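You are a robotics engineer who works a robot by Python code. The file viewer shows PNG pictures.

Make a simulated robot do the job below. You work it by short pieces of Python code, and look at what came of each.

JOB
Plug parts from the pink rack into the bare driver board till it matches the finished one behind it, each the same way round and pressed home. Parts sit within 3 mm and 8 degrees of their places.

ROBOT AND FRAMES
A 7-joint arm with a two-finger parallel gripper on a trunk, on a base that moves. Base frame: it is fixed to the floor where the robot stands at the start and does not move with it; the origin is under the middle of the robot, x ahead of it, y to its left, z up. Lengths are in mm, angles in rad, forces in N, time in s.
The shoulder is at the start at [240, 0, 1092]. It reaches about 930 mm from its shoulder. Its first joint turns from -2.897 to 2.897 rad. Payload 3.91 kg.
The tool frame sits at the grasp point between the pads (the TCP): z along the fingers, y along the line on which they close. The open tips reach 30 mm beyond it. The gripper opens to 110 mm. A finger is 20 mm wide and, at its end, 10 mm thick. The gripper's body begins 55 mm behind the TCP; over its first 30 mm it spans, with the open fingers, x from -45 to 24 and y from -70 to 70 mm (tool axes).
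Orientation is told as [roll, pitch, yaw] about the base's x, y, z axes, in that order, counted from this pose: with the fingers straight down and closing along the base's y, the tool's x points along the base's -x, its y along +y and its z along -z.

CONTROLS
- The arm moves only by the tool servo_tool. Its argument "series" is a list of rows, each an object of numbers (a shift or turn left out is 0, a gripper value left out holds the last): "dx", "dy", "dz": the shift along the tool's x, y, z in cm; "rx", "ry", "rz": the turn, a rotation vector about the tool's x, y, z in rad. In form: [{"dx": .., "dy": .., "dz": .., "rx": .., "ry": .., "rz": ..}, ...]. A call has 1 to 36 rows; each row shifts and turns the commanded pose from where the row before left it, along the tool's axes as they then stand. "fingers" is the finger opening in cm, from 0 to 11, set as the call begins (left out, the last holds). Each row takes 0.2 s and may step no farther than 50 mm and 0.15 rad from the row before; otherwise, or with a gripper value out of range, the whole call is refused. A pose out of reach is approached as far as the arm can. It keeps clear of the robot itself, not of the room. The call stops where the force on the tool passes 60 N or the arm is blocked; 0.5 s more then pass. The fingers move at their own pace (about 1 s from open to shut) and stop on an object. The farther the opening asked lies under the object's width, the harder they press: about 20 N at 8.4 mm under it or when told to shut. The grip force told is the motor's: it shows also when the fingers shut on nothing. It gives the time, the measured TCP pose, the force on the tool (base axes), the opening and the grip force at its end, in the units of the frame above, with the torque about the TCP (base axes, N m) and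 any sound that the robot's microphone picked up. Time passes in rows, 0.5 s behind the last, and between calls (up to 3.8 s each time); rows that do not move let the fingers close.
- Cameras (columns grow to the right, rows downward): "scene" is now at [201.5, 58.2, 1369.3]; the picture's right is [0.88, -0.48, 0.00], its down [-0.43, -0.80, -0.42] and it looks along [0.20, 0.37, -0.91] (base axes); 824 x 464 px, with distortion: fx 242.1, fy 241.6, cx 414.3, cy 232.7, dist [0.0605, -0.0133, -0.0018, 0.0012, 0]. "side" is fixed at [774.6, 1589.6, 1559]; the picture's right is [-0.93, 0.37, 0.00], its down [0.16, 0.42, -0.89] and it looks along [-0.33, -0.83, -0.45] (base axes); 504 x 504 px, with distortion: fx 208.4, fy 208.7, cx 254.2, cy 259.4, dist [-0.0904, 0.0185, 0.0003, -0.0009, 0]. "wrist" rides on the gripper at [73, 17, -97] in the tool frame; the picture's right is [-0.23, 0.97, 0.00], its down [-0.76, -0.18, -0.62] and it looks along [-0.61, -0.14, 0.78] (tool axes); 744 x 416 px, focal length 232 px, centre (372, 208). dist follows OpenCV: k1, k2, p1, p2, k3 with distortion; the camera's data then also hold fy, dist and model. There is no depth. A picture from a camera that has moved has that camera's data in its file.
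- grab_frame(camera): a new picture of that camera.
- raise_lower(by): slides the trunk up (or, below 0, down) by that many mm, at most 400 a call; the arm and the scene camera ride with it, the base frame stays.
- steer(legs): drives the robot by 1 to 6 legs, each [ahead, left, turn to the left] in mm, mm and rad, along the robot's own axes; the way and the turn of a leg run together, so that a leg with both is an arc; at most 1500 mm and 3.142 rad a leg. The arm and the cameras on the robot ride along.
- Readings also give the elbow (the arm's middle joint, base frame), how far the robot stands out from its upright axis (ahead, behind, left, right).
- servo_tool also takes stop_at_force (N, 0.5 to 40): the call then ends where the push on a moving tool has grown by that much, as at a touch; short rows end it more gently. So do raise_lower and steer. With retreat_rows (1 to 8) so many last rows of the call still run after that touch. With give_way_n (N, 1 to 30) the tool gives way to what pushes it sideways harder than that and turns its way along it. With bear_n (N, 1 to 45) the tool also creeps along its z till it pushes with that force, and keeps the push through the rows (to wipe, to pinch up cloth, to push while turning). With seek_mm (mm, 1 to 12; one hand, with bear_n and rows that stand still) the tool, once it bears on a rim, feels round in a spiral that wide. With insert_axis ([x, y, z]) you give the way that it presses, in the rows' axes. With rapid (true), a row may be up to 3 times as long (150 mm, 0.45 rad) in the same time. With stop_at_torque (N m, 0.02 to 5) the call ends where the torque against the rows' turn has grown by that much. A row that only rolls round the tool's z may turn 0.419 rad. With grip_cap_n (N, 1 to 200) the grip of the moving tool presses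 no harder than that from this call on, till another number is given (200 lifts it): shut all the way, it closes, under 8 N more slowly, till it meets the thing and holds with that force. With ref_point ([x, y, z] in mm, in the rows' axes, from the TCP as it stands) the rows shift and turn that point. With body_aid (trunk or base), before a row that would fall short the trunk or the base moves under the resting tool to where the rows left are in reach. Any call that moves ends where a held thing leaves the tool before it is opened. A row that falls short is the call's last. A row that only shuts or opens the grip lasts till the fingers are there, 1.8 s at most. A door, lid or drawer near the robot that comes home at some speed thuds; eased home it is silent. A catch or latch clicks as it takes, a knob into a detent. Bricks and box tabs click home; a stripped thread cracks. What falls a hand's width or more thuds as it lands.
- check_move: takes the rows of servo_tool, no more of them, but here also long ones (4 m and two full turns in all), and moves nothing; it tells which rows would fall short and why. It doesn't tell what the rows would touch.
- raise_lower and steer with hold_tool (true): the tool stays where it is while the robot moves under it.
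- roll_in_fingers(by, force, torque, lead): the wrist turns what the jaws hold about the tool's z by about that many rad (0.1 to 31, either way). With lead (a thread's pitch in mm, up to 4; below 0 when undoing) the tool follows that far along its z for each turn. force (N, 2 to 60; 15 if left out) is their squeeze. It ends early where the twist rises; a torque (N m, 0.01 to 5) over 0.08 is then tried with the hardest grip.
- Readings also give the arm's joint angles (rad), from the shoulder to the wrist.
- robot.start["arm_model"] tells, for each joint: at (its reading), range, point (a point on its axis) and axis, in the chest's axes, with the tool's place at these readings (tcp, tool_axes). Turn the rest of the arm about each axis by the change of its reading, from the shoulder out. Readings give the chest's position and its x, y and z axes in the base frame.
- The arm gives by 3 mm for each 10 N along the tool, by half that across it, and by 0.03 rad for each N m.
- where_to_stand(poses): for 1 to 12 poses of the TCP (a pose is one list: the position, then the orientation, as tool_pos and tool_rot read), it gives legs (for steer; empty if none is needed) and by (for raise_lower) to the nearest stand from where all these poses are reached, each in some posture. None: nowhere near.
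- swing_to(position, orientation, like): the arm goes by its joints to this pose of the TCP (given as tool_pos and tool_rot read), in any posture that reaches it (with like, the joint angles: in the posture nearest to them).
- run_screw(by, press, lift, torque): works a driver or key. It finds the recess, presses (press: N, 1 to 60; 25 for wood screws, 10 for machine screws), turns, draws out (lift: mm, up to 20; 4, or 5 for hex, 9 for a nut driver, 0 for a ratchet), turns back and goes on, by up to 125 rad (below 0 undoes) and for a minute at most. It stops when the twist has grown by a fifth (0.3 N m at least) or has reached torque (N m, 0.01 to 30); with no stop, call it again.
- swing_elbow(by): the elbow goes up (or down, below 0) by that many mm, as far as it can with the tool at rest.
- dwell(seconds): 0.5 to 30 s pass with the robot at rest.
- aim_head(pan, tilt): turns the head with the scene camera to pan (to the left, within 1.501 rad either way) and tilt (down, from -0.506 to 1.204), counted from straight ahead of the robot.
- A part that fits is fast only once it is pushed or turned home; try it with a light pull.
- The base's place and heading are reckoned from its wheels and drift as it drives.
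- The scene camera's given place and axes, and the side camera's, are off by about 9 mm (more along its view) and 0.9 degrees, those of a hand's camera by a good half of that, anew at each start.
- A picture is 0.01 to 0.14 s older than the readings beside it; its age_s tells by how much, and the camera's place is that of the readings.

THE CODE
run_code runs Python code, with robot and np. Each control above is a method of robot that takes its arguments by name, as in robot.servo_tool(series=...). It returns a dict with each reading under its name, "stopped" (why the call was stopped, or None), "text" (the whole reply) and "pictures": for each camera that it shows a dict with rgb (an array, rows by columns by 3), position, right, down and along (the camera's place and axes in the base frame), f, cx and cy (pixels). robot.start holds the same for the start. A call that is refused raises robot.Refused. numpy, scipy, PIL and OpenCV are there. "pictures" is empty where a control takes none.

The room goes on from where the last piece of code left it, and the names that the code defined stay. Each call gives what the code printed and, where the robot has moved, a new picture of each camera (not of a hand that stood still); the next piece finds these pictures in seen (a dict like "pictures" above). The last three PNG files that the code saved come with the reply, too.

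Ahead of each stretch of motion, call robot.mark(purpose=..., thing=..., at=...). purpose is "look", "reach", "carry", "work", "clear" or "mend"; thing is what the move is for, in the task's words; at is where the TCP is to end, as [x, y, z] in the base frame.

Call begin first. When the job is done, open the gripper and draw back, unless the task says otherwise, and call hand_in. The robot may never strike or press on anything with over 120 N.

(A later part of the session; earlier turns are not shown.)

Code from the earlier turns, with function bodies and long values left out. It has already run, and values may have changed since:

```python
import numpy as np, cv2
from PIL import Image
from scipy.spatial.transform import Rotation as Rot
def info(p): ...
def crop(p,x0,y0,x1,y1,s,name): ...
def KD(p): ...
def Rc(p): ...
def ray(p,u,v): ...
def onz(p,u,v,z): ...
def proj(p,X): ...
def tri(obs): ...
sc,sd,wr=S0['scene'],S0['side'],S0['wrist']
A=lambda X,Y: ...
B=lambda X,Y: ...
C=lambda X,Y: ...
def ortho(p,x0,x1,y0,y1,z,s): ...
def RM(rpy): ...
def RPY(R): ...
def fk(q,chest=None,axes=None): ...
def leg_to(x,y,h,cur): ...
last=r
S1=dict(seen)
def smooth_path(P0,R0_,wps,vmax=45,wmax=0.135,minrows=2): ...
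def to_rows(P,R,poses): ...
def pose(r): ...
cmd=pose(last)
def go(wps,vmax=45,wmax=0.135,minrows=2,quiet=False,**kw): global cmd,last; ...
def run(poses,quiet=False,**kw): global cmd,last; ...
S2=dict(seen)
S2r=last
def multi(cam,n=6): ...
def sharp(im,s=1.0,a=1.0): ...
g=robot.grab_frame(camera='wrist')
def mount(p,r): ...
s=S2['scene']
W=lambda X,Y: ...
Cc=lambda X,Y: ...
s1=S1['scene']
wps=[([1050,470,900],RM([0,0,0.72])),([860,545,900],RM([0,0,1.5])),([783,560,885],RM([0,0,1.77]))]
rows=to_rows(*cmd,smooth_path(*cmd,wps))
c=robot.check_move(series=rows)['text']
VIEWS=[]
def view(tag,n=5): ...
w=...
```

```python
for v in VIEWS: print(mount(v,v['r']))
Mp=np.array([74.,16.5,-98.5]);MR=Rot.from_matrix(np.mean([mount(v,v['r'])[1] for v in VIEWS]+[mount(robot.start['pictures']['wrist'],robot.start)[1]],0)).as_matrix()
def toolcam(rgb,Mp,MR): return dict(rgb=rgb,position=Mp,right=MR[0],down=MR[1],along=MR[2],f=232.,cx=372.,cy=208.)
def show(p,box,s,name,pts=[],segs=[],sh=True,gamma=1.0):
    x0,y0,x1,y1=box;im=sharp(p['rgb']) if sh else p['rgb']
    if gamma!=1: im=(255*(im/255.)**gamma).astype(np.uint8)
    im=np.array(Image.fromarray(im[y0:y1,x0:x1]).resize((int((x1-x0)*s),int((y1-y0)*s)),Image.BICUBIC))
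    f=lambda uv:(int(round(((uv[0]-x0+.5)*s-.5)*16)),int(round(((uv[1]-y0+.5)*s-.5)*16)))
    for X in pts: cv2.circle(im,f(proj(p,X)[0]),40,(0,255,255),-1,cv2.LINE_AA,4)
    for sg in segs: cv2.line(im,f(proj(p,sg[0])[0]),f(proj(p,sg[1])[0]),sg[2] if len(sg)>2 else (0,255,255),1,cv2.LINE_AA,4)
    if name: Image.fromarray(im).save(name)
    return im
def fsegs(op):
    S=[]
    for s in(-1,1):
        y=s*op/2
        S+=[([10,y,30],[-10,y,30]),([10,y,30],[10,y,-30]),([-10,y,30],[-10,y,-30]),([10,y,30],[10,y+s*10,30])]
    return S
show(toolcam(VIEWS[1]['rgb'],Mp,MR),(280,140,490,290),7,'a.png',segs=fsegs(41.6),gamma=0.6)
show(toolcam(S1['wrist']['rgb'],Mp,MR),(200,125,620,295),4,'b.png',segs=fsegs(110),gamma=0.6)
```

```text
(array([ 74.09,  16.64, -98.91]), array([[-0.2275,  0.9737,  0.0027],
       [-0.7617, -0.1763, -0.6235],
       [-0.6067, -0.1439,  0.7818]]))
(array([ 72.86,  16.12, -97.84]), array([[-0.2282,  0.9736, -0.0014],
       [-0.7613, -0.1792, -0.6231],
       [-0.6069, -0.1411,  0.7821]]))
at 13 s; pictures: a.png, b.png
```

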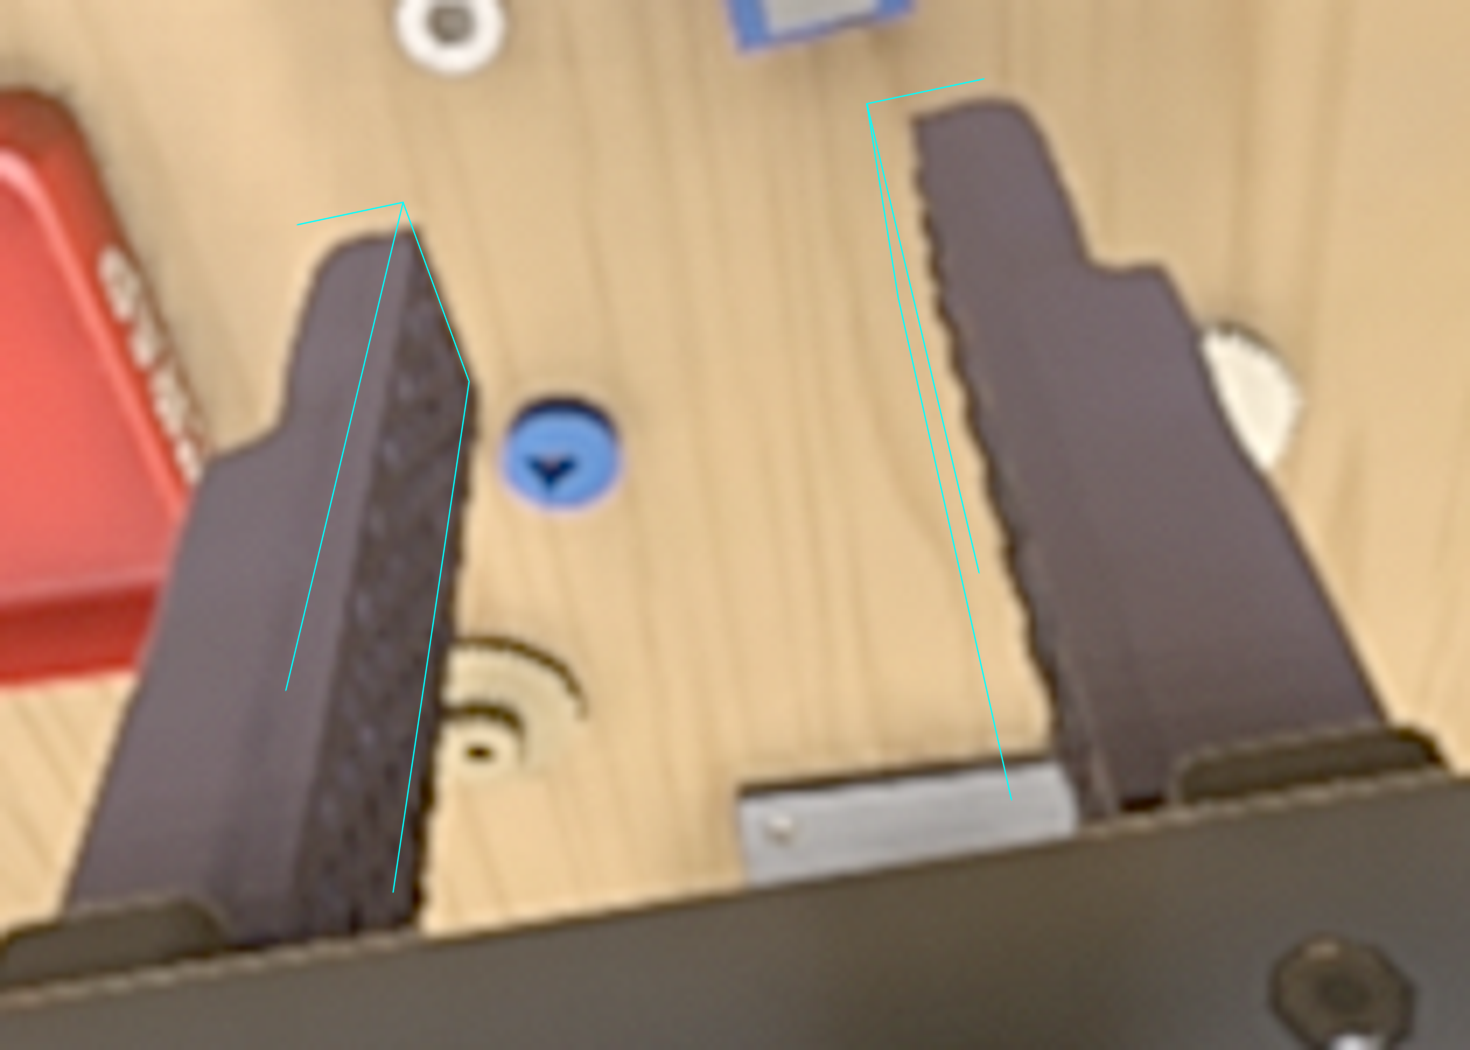

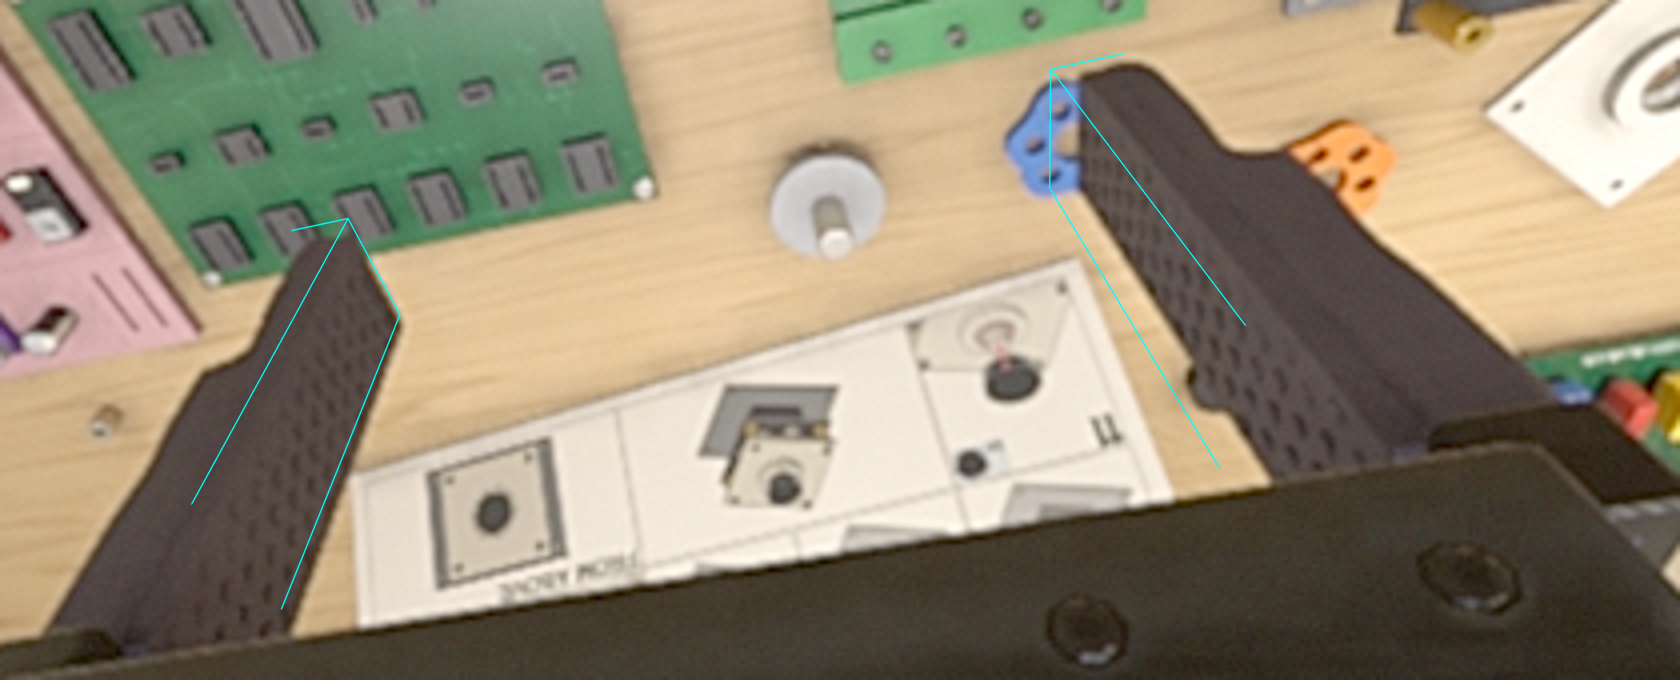

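```python
from scipy.optimize import least_squares
cp=lambda x0,y0,s:(lambda X,Y:np.array([x0+(X+.5)/s-.5,y0+(Y+.5)/s-.5]))
a=cp(280,140,7);b=cp(200,125,4)
FOBS=[(41.6,-1,1,a(418,228)),(41.6,-1,-1,a(477,385)),(41.6,1,1,a(913,118)),(110,-1,1,b(352,234)),(110,-1,-1,b(401,320)),(110,1,1,b(1081,76)),(110,1,-1,b(1081,192))]
Mp0=np.array([73.5,16.5,-98.]);MR0=MR.copy()
def pj(Xt,Mp,MR):
    c=(np.atleast_2d(Xt)-Mp)@MR.T;return c[:,:2]/c[:,2:]*232+[372,208]
def fres(x):
    Mp=Mp0+x[:3];MR=MR0@Rot.from_rotvec(x[3:6]).as_matrix().T
    r=[pj([sx*(10+x[7]),sy*(op/2+x[6]),30],Mp,MR)[0]-uv for op,sy,sx,uv in FOBS]
    return np.r_[np.ravel(r)/0.5,x[:3]/4,x[3:6]/0.007,x[6]/1,x[7]/1]
so=least_squares(fres,np.zeros(8));print(so.x.round(4),(so.fun*0.5).round(2))
print(np.sqrt(np.diag(np.linalg.inv(so.jac.T@so.jac))).round(4))
Mp=Mp0+so.x[:3];MR=MR0@Rot.from_rotvec(so.x[3:6]).as_matrix().T
def toolpose(p):
    R=Rc(p).T@MR0;U,_,Vt=np.linalg.svd(R);R=U@Vt
    return np.array(p['position'])-R@Mp0,R
def fix(p):
    P,R=toolpose(p);q=dict(p);M=MR@R.T
    q.update(position=P+R@Mp,right=M[0],down=M[1],along=M[2]);return q
v=fix(VIEWS[1]);a=cp(220,40,5)
for z in (780,785,790):
    c=np.array([onz(v,*a(*xy),z) for xy in [(772,293),(913,258),(953,508),(829,539)]])
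    d=(c[2]+c[3]-c[0]-c[1])/2
    print(z,c.mean(0).round(1),np.linalg.norm(d),np.linalg.norm(c[1]-c[0]),np.linalg.norm(c[2]-c[3]),np.arctan2(d[1],d[0]))
```

```text
[ 2.7050e-01 -2.0799e+00  2.9270e+00  1.8000e-03  7.0000e-04  2.1000e-03
  9.6100e-01 -8.5040e-01] [-0.16 -0.41  0.15  0.87 -0.1   0.35  0.13 -0.55 -0.05  0.17  0.4   0.41
 -0.41 -0.85  0.03 -0.26  0.37  0.13  0.05  0.15  0.48 -0.43]
[0.9733 0.9102 0.9705 0.0052 0.0067 0.0035 0.2934 0.1491]
780 [768.2 550.8 780. ] 42.73817978996741 22.825834688418453 22.87023512405877 1.791049156537245
785 [768.6 549.1 785. ] 41.674347778148025 22.257657621510873 22.30095284852946 1.7910491565372457
790 [769.  547.5 790. ] 40.61051576632851 21.689480554603065 21.73167057300013 1.7910491565372442
at 13 s; pictures: none, as the robot has not moved
```

```python
robot.mark(purpose="reach", thing="loose blue CPU module", at=[768.5,549.5,838])
r=go([([768.5,549.5,838],RM([0,0,1.79]))],vmax=25,quiet=True)
w=view('cpu_hover2');print(mount(w,last));crop(sharp(w['rgb']),220,40,520,260,5,'a.png')
print(toolpose(w)[0],RPY(toolpose(w)[1]))
```

```text
rows 4 pos [769.6, 549.9, 838.8] rot [0.004, 0.0, 1.79] err [1.1 0.4 0.8] [-0.0009  0.0039  0.    ] F [0.0, 0.6, 0.5] T [0.01, -0.02, 0.0] open 41.6 0.1 stop None
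(array([ 73.23,  17.53, -98.93]), array([[-0.2278,  0.9737,  0.0021],
       [-0.7609, -0.1766, -0.6244],
       [-0.6076, -0.1437,  0.7811]]))
[768.76489083 550.09870915 839.85341544] [ 1.47695143e-03 -1.05610332e-03  1.78991682e+00]
at 14 s; pictures: scene, wrist, side, a.png
```

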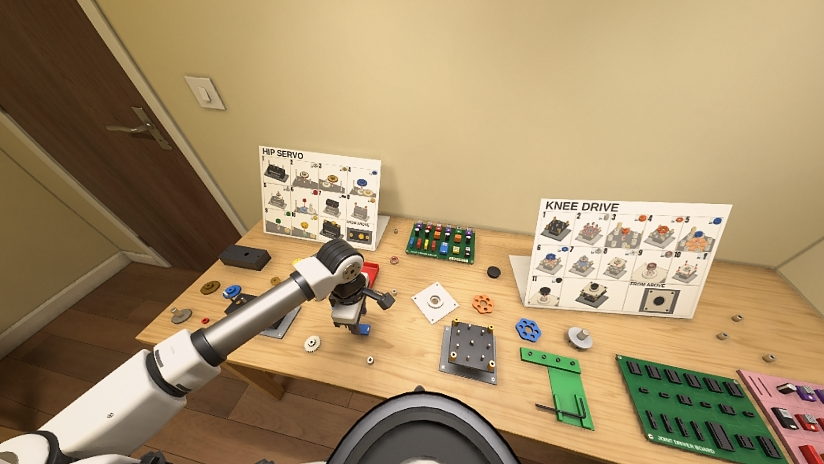

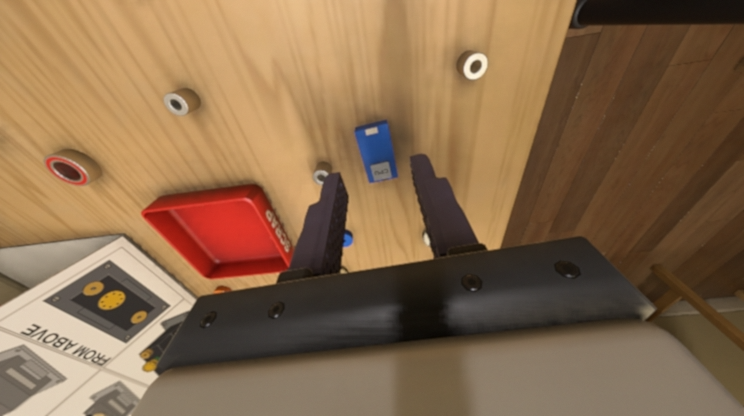

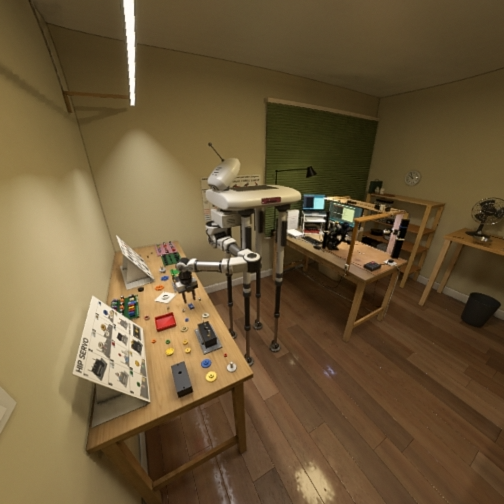

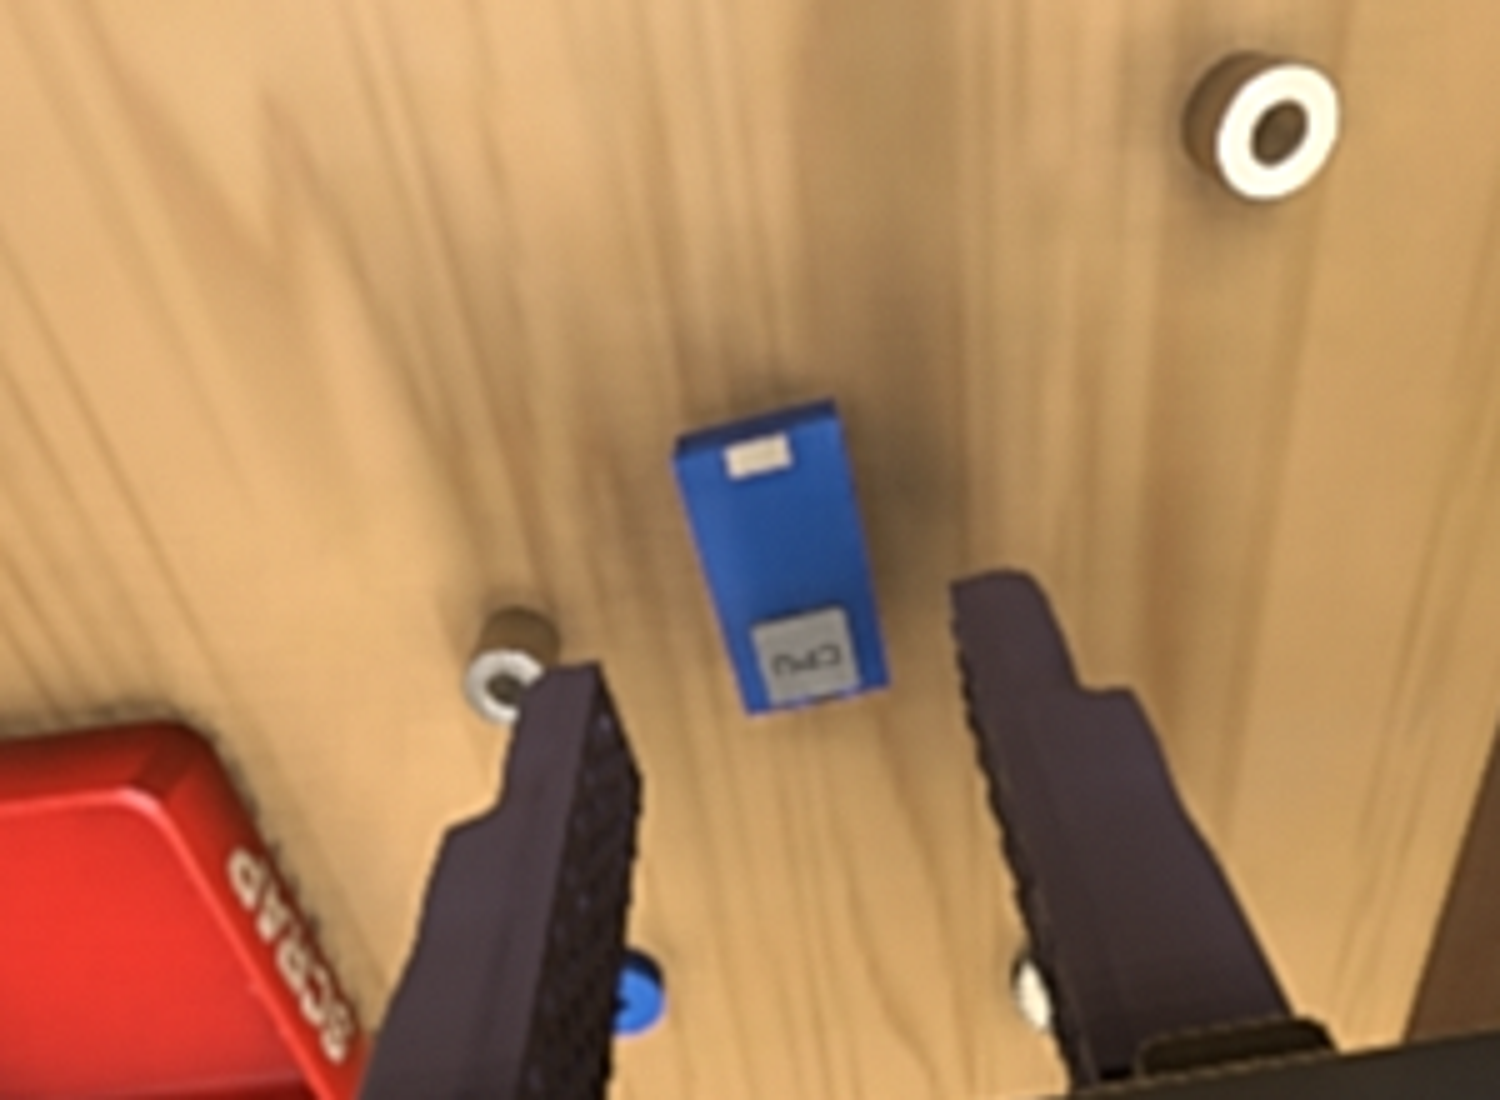

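```python
v1,v2=fix(VIEWS[1]),fix(VIEWS[2]);a=cp(220,40,5)
c1=[(772,293),(913,258),(953,508),(829,539),(845,292),(883,477)]
c2=[(673,458),(838,418),(889,686),(747,716),(758,455),(806,657)]
X=[]
for p,q in zip(c1,c2):
    x,e=tri([(v1,*a(*p)),(v2,*a(*q))]);print(x.round(1),e);X.append(x)
def grad(im,s=1.0,s2=6):
    g=np.log(im.astype(np.float32).mean(2)+10);return cv2.GaussianBlur(g,(0,0),s)-cv2.GaussianBlur(g,(0,0),s2)
for z in np.arange(756,780,2):
    o1=grad(ortho(v1,800,900,480,530,z,1.5));o2=grad(ortho(v2,800,900,480,530,z,1.5))
    o3=grad(ortho(v1,700,750,520,570,z,1.5));o4=grad(ortho(v2,700,750,520,570,z,1.5))
    print(z,np.corrcoef(o1.ravel(),o2.ravel())[0,1].round(3),np.corrcoef(o3.ravel(),o4.ravel())[0,1].round(3))
Image.fromarray(np.hstack([ortho(v1,680,950,450,680,768,3),ortho(v2,680,950,450,680,768,3)])).save('a.png')
for z in (779,781,783,785,787):
    print(z,[onz(v2,*a(*xy),z).round(1) for xy in c2[:4]])
```

```text
[784.  532.9 777.1] [array([0.1, 0.1]), array([-0.2, -0.1])]
[761.  529.  773.5] [array([-0.1, -0. ]), array([0.1, 0. ])]
[751.7 571.3 774.3] [array([-0.2, -0. ]), array([0.2, 0.1])]
[774.5 576.7 774.3] [array([-0.1, -0. ]), array([0.1, 0.1])]
[772.1 533.5 775.1] [array([-0.1, -0. ]), array([0.1, 0. ])]
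[765.2 563.3 778.8] [array([-0.1, -0. ]), array([0.1, 0. ])]
756 0.871 0.413
758 0.929 0.416
760 0.904 0.417
762 0.811 0.415
764 0.767 0.412
766 0.756 0.406
768 0.694 0.396
770 0.636 0.383
772 0.748 0.366
774 0.784 0.345
776 0.775 0.321
778 0.694 0.298
779 [array([783.7, 532.3, 779. ]), array([761.4, 527.1, 779. ]), array([752.4, 568.5, 779. ]), array([774.5, 573.7, 779. ])]
781 [array([783.6, 531.5, 781. ]), array([761.6, 526.5, 781. ]), array([752.6, 567.3, 781. ]), array([774.5, 572.4, 781. ])]
783 [array([783.4, 530.8, 783. ]), array([761.7, 525.8, 783. ]), array([752.8, 566.1, 783. ]), array([774.4, 571.1, 783. ])]
785 [array([783.2, 530. , 785. ]), array([761.8, 525.1, 785. ]), array([753.1, 564.9, 785. ]), array([774.4, 569.9, 785. ])]
787 [array([783.1, 529.3, 787. ]), array([761.9, 524.5, 787. ]), array([753.3, 563.7, 787. ]), array([774.3, 568.6, 787. ])]
at 14 s; pictures: a.png
```

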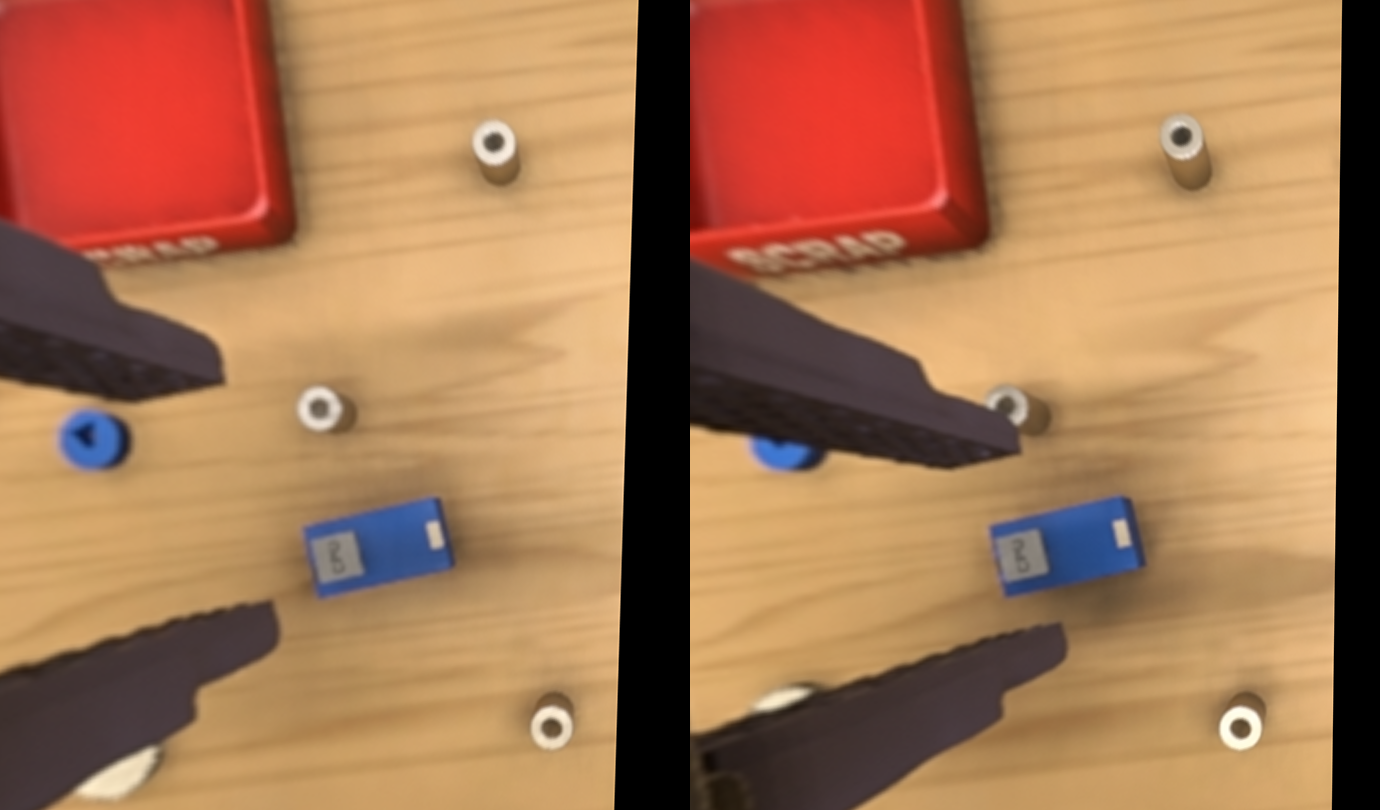

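```python
c=np.array([onz(v2,*a(*xy),775) for xy in c2[:4]]);d=(c[2]+c[3]-c[0]-c[1])/2;ctr=c.mean(0);yw=np.arctan2(d[1],d[0])
print(ctr,np.linalg.norm(d),np.linalg.norm(c[1]-c[0]),yw)
# body's lower front edge
for z in (763,765,767,769): print(z,onz(v2,*a(680,438),z).round(1),onz(v2,*a(834,400),z).round(1),'top',c[0].round(1),c[1].round(1))
robot.mark(purpose="reach", thing="loose blue CPU module", at=[ctr[0],ctr[1],796.5])
r=go([([ctr[0],ctr[1],796.5],RM([0,0,yw]))],vmax=14,quiet=True,fingers=3.2)
w=view('cpu_at');print(toolpose(w)[0],RPY(toolpose(w)[1]));crop(sharp(w['rgb']),280,100,480,260,7,'a.png')
```

```text
[767.93611748 552.31673153 775.        ] 43.44896185573883 23.445538394931507 1.7882853362800444
763 [783.8 535.2 763. ] [761.1 529.9 763. ] top [784.1 533.7 775. ] [761.2 528.5 775. ]
765 [783.7 534.5 765. ] [761.2 529.3 765. ] top [784.1 533.7 775. ] [761.2 528.5 775. ]
767 [783.5 533.7 767. ] [761.4 528.6 767. ] top [784.1 533.7 775. ] [761.2 528.5 775. ]
769 [783.4 533.  769. ] [761.5 528.  769. ] top [784.1 533.7 775. ] [761.2 528.5 775. ]
rows 4 pos [767.8, 552.3, 797.7] rot [0.004, 0.002, 1.788] err [-0.1 -0.   1.2] [-0.0028  0.0035 -0.0003] F [0.6, -0.8, -0.2] T [0.02, 0.01, -0.01] open 31.6 0.0 stop None
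[766.44907617 552.54428369 797.95809236] [3.04690515e-03 1.25395638e-03 1.78878319e+00]
at 15 s; pictures: scene, wrist, side, a.png
```

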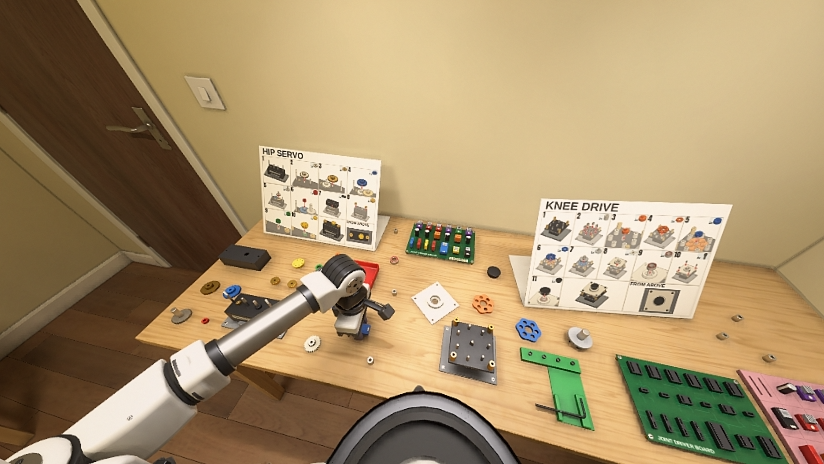

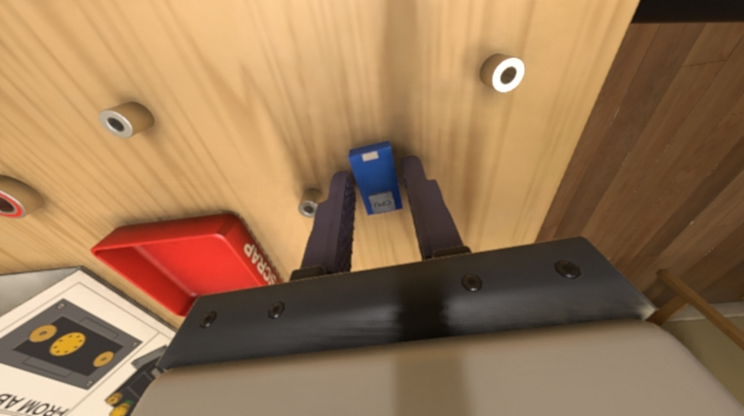

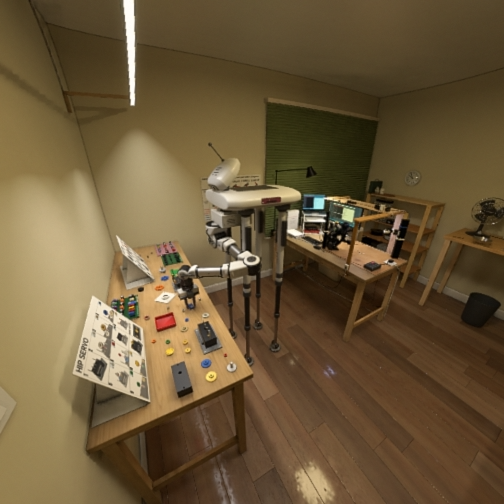

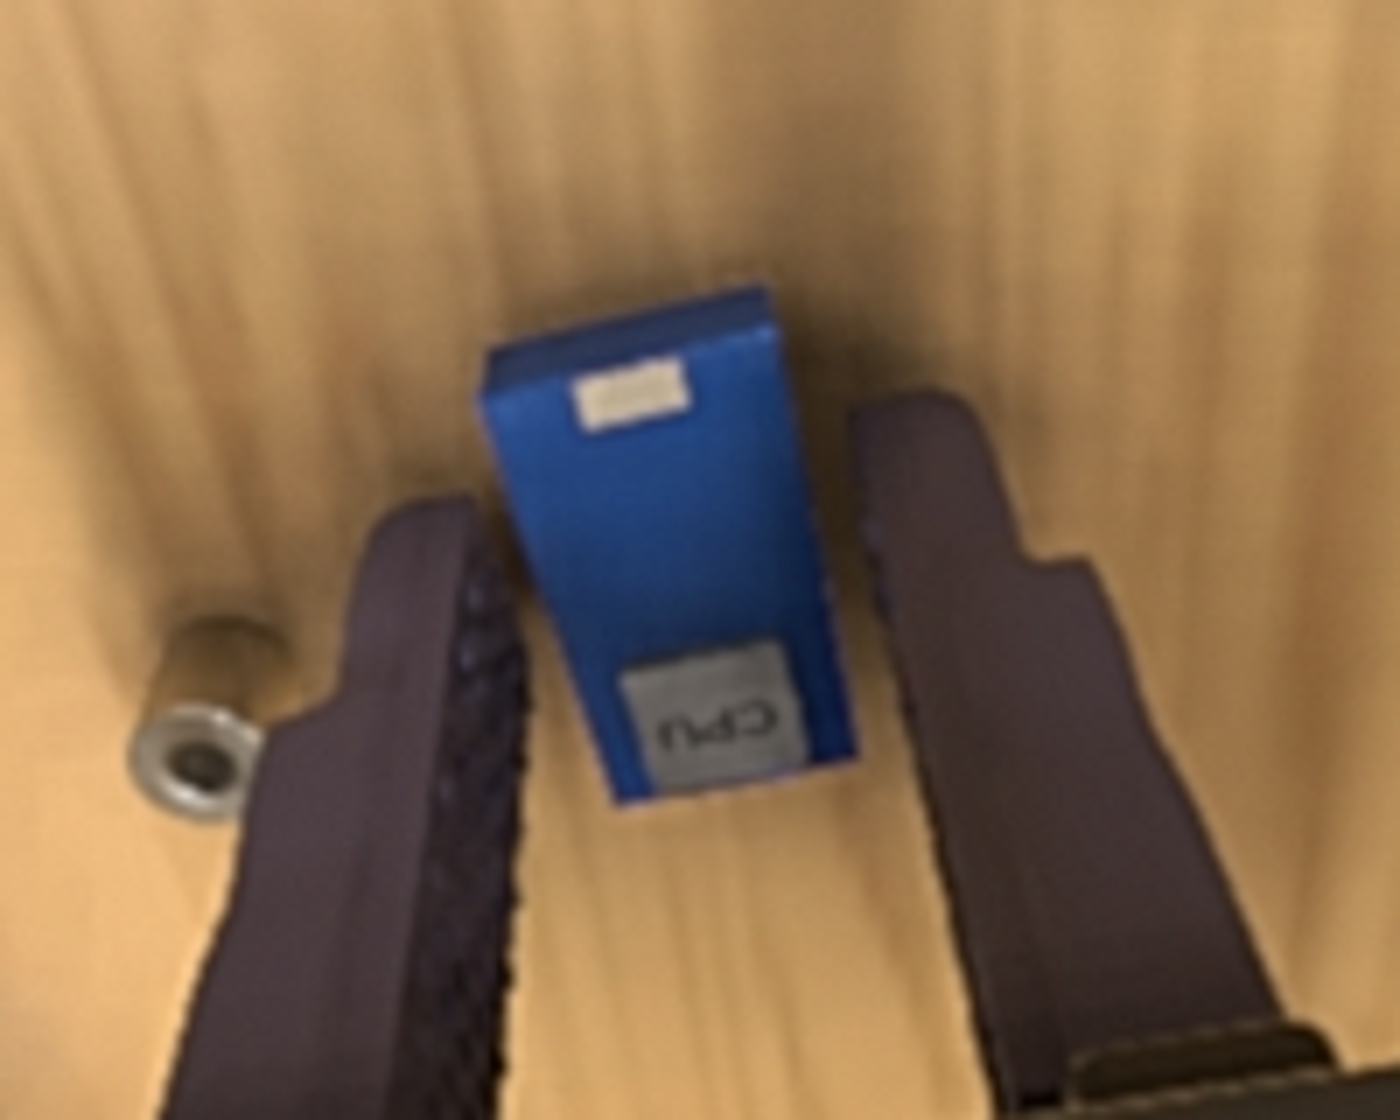

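```python
v3=fix(VIEWS[3]);b=cp(280,100,7)
c3=[(479,398),(776,321),(859,757),(615,806),(633,395),(718,722)]
for p,q,s_ in zip(c1,c2,c3):
    x,e=tri([(v1,*a(*p)),(v2,*a(*q)),(v3,*b(*s_))]);print(x.round(1),e)
c=np.array([onz(v3,*b(*xy),775) for xy in c3[:4]]);print(c.mean(0), c.round(1))
for z in (765,767,769): print(z,onz(v3,*b(488,352),z).round(1),onz(v3,*b(767,286),z).round(1))
```

```text
[783.4 533.1 777.3] [array([0.9, 0.4]), array([0.7, 0.3]), array([-2.2, -0.9])]
[760.5 528.9 774.1] [array([ 0.7, -0. ]), array([1. , 0.2]), array([-2.3, -0.2])]
[751.3 570.7 775.7] [array([ 0.5, -0.1]), array([0.8, 0.2]), array([-1.7, -0.1])]
[774.  576.3 775.4] [array([ 0.5, -0. ]), array([0.8, 0.3]), array([-1.7, -0.4])]
[771.6 533.  777.4] [array([0.8, 0. ]), array([0.9, 0.6]), array([-2.3, -0.8])]
[764.7 562.7 780.3] [array([ 0.6, -0.1]), array([0.9, 0.4]), array([-2. , -0.4])]
[766.19941795 552.93155935 775.        ] [[782.5 534.7 775. ]
 [759.3 528.7 775. ]
 [750.1 571.4 775. ]
 [772.9 577.  775. ]]
765 [782.6 535.4 765. ] [759.4 530.  765. ]
767 [782.4 534.5 767. ] [759.5 529.2 767. ]
769 [782.2 533.6 769. ] [759.6 528.3 769. ]
at 15 s; pictures: none, as the robot has not moved
```

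```python
P,R=cmd
r=run([(P+[0,0,-1],R)]*1+[(P+[0,0,-1],R)]*3,quiet=True,fingers=0)
w=view('cpu_grip');crop(sharp(w['rgb']),280,100,480,260,7,'a.png')
```

```text
rows 4 pos [767.8, 552.4, 797.7] rot [0.004, 0.002, 1.788] err [-0.1  0.1  2.2] [-0.0028  0.0035 -0.0003] F [0.8, -0.7, -0.1] T [-0.01, 0.02, 0.0] open 22.9 20.2 stop None
at 16 s; pictures: scene, wrist, side, a.png
```

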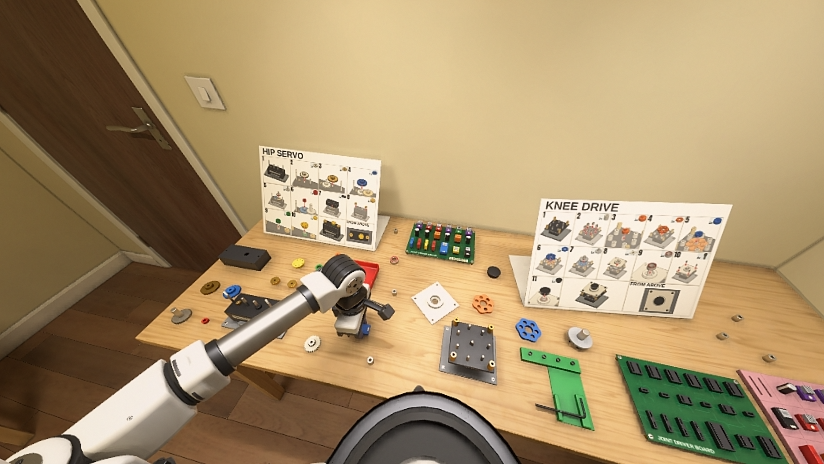

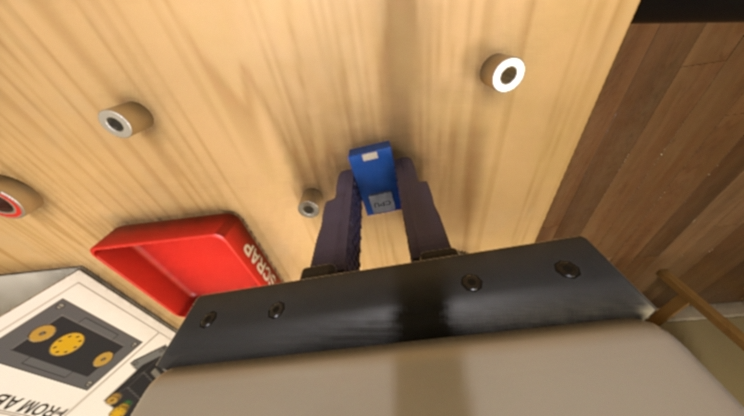

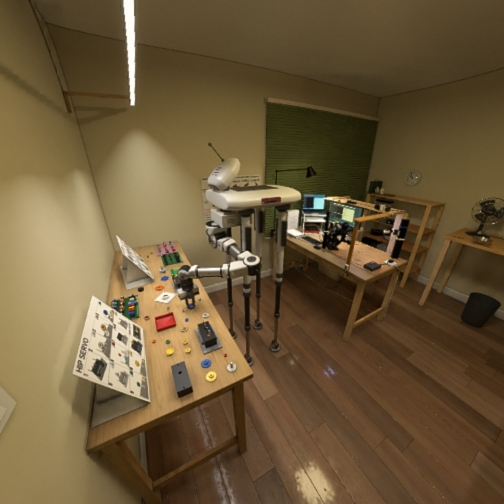

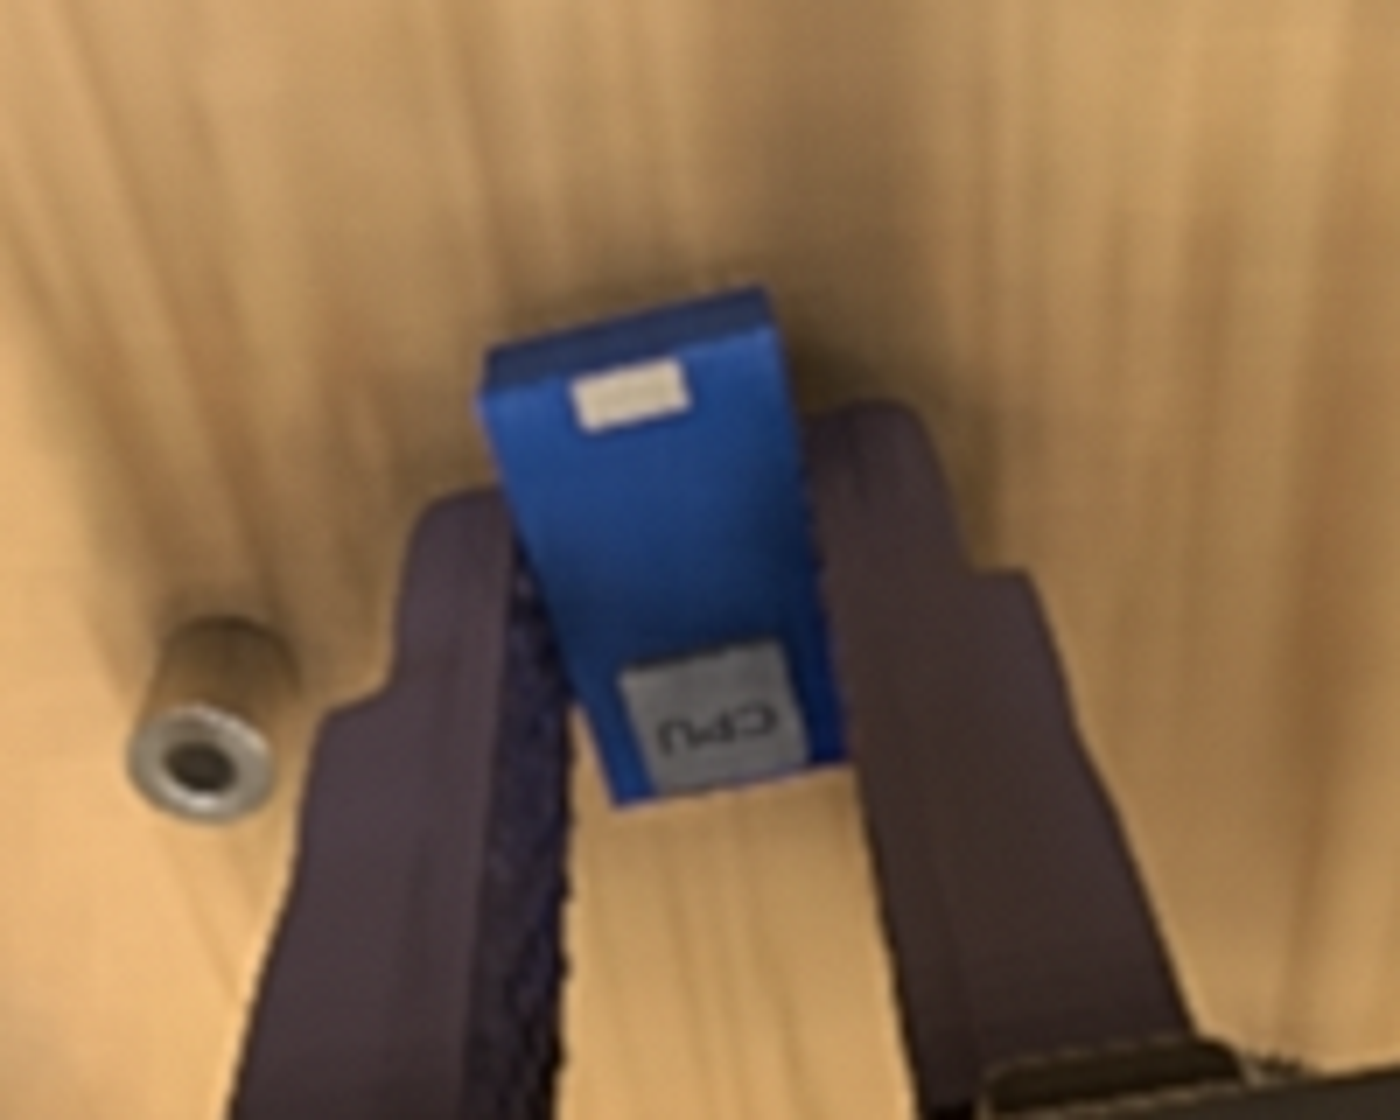

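```python
P,R=cmd
wps=[(P+[0,0,45],R),([800,510,925],RM([0,0,1.35])),([885,330,940],RM([0,0,0.125]))]
rows=to_rows(*cmd,smooth_path(*cmd,wps));c=robot.check_move(series=rows)['text'];print(c)
robot.mark(purpose="carry", thing="blue CPU module", at=[812,-186,940])
r=go(wps)
if r['opening']>20 and not r['stopped']:
    r=robot.steer(legs=[leg_to(222,-225,0.125,[294.5,291,0.13])]);last=r;print(r['text'])
    cmd=pose(r)
    r=robot.aim_head(pan=-0.3,tilt=0.85);last=r;print(r['text'])
    w=view('board_high')
```

```text
every row is in reach
rows 15 pos [884.7, 329.6, 942.6] rot [0.003, 0.001, 0.129] err [-0.3 -0.4  2.6] [0.0028 0.0014 0.004 ] F [-0.3, 0.0, -0.2] T [0.02, 0.02, 0.02] open 22.9 20.3 stop None
clock: 19.6
tool_pos: [884.7, 329.6, 942.6]
tool_rot: [0.003, 0.001, 0.129]
wrist_force: [-0.3, 0.0, -0.2]
ft_torque: [0.02, 0.02, 0.02]
opening: 22.9
grip_force: 20.3
joint angles: [-1.047, 1.642, 1.389, 2.29, 1.396, 1.66, 1.885]
elbow: [700.6, 637.2, 1108.5]
joints allow a turn about the tool's z of: [1.047, -5.061]
trunk travel left (down, up): [-599.0, 83.0]
robot x, y, heading: [294.5, 291.0, 0.136]
stands out: [638.0, 340.0, 356.0, 340.0]
chest position: [432.0, 308.5, 1077.0]
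chest axes: [[0.9916, 0.1291, 0.0001], [-0.1291, 0.9916, -0.0001], [-0.0001, 0.0001, 1.0]]
head pan, tilt: [0.199, 0.75]
clock: 24.2
tool_pos: [811.5, -198.3, 942.8]
tool_rot: [0.002, 0.001, 0.118]
wrist_force: [0.4, 0.4, 0.1]
ft_torque: [0.02, -0.02, 0.01]
opening: 22.9
grip_force: 20.0
joint angles: [-1.047, 1.644, 1.389, 2.29, 1.395, 1.662, 1.883]
elbow: [628.3, 111.4, 1110.3]
trunk travel left (down, up): [-591.0, 91.0]
robot x, y, heading: [218.6, -231.8, 0.123]
stands out: [639.0, 340.0, 356.0, 340.0]
chest position: [357.7, -214.9, 1077.3]
chest axes: [[0.9931, 0.117, -0.0003], [-0.117, 0.9931, 0.0], [0.0003, 0.0001, 1.0]]
head pan, tilt: [0.199, 0.75]
clock: 25.5
tool_pos: [811.3, -198.6, 942.9]
tool_rot: [0.002, 0.001, 0.118]
wrist_force: [-0.1, 0.5, 0.9]
ft_torque: [0.02, 0.03, 0.01]
opening: 22.9
grip_force: 20.3
joint angles: [-1.047, 1.644, 1.389, 2.29, 1.395, 1.662, 1.883]
elbow: [628.3, 111.4, 1110.3]
trunk travel left (down, up): [-591.0, 91.0]
robot x, y, heading: [218.6, -232.0, 0.123]
stands out: [638.0, 340.0, 356.0, 340.0]
chest position: [357.5, -215.1, 1077.4]
chest axes: [[0.9931, 0.117, 0.0], [-0.117, 0.9931, 0.0], [0.0, 0.0, 1.0]]
head pan, tilt: [-0.298, 0.85]
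at 26 s; pictures: scene, wrist, side
```

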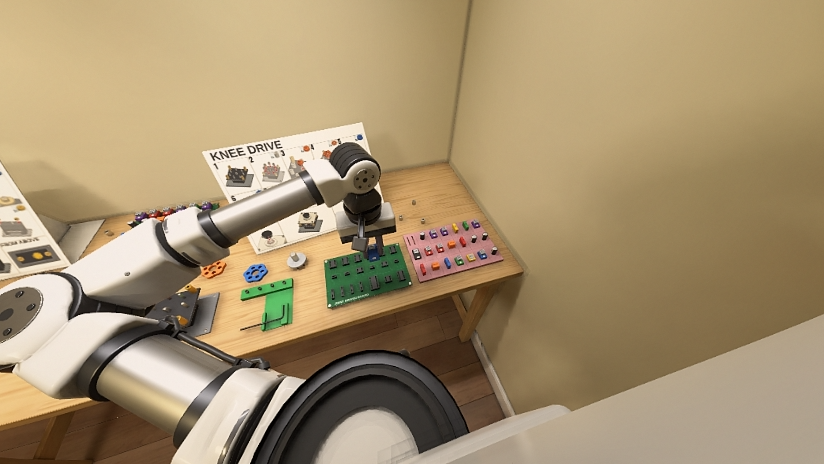

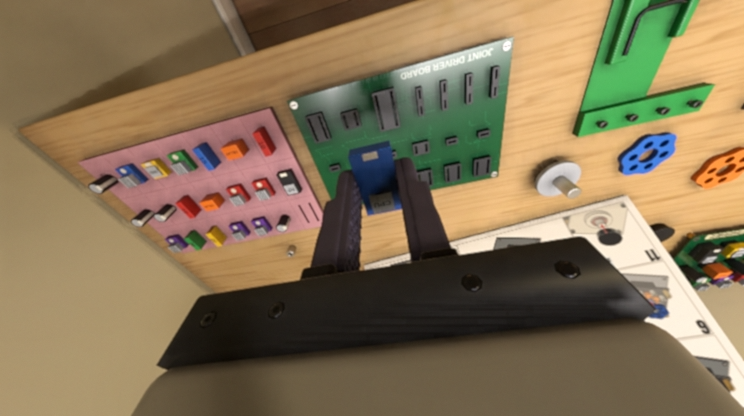

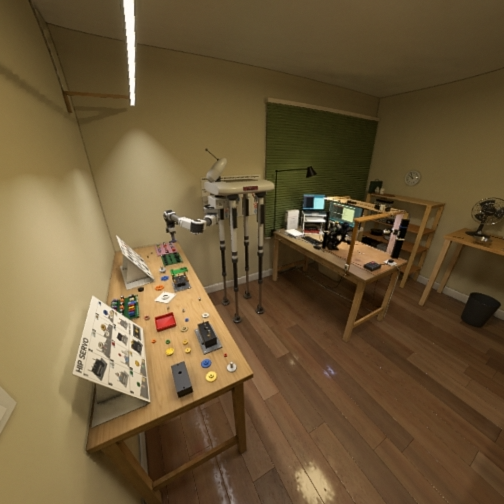

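```python
S3=dict(seen);S3['scene']=multi('scene')
v=fix(VIEWS[-1]);print(toolpose(v)[0],RPY(toolpose(v)[1]))
vs=dict(v);vs['rgb']=sharp(v['rgb'])
Image.fromarray(ortho(vs,750,990,-330,-30,770,5)).save('a.png')
Image.fromarray(ortho(vs,780,1030,-630,-280,780,4.4)).save('b.png')
crop(S3['scene'],315,210,515,320,8,'c.png')
```

```text
[ 811.88273476 -200.76333356  939.49592285] [-0.00058033  0.00114822  0.11576334]
at 26 s; pictures: a.png, b.png, c.png
```

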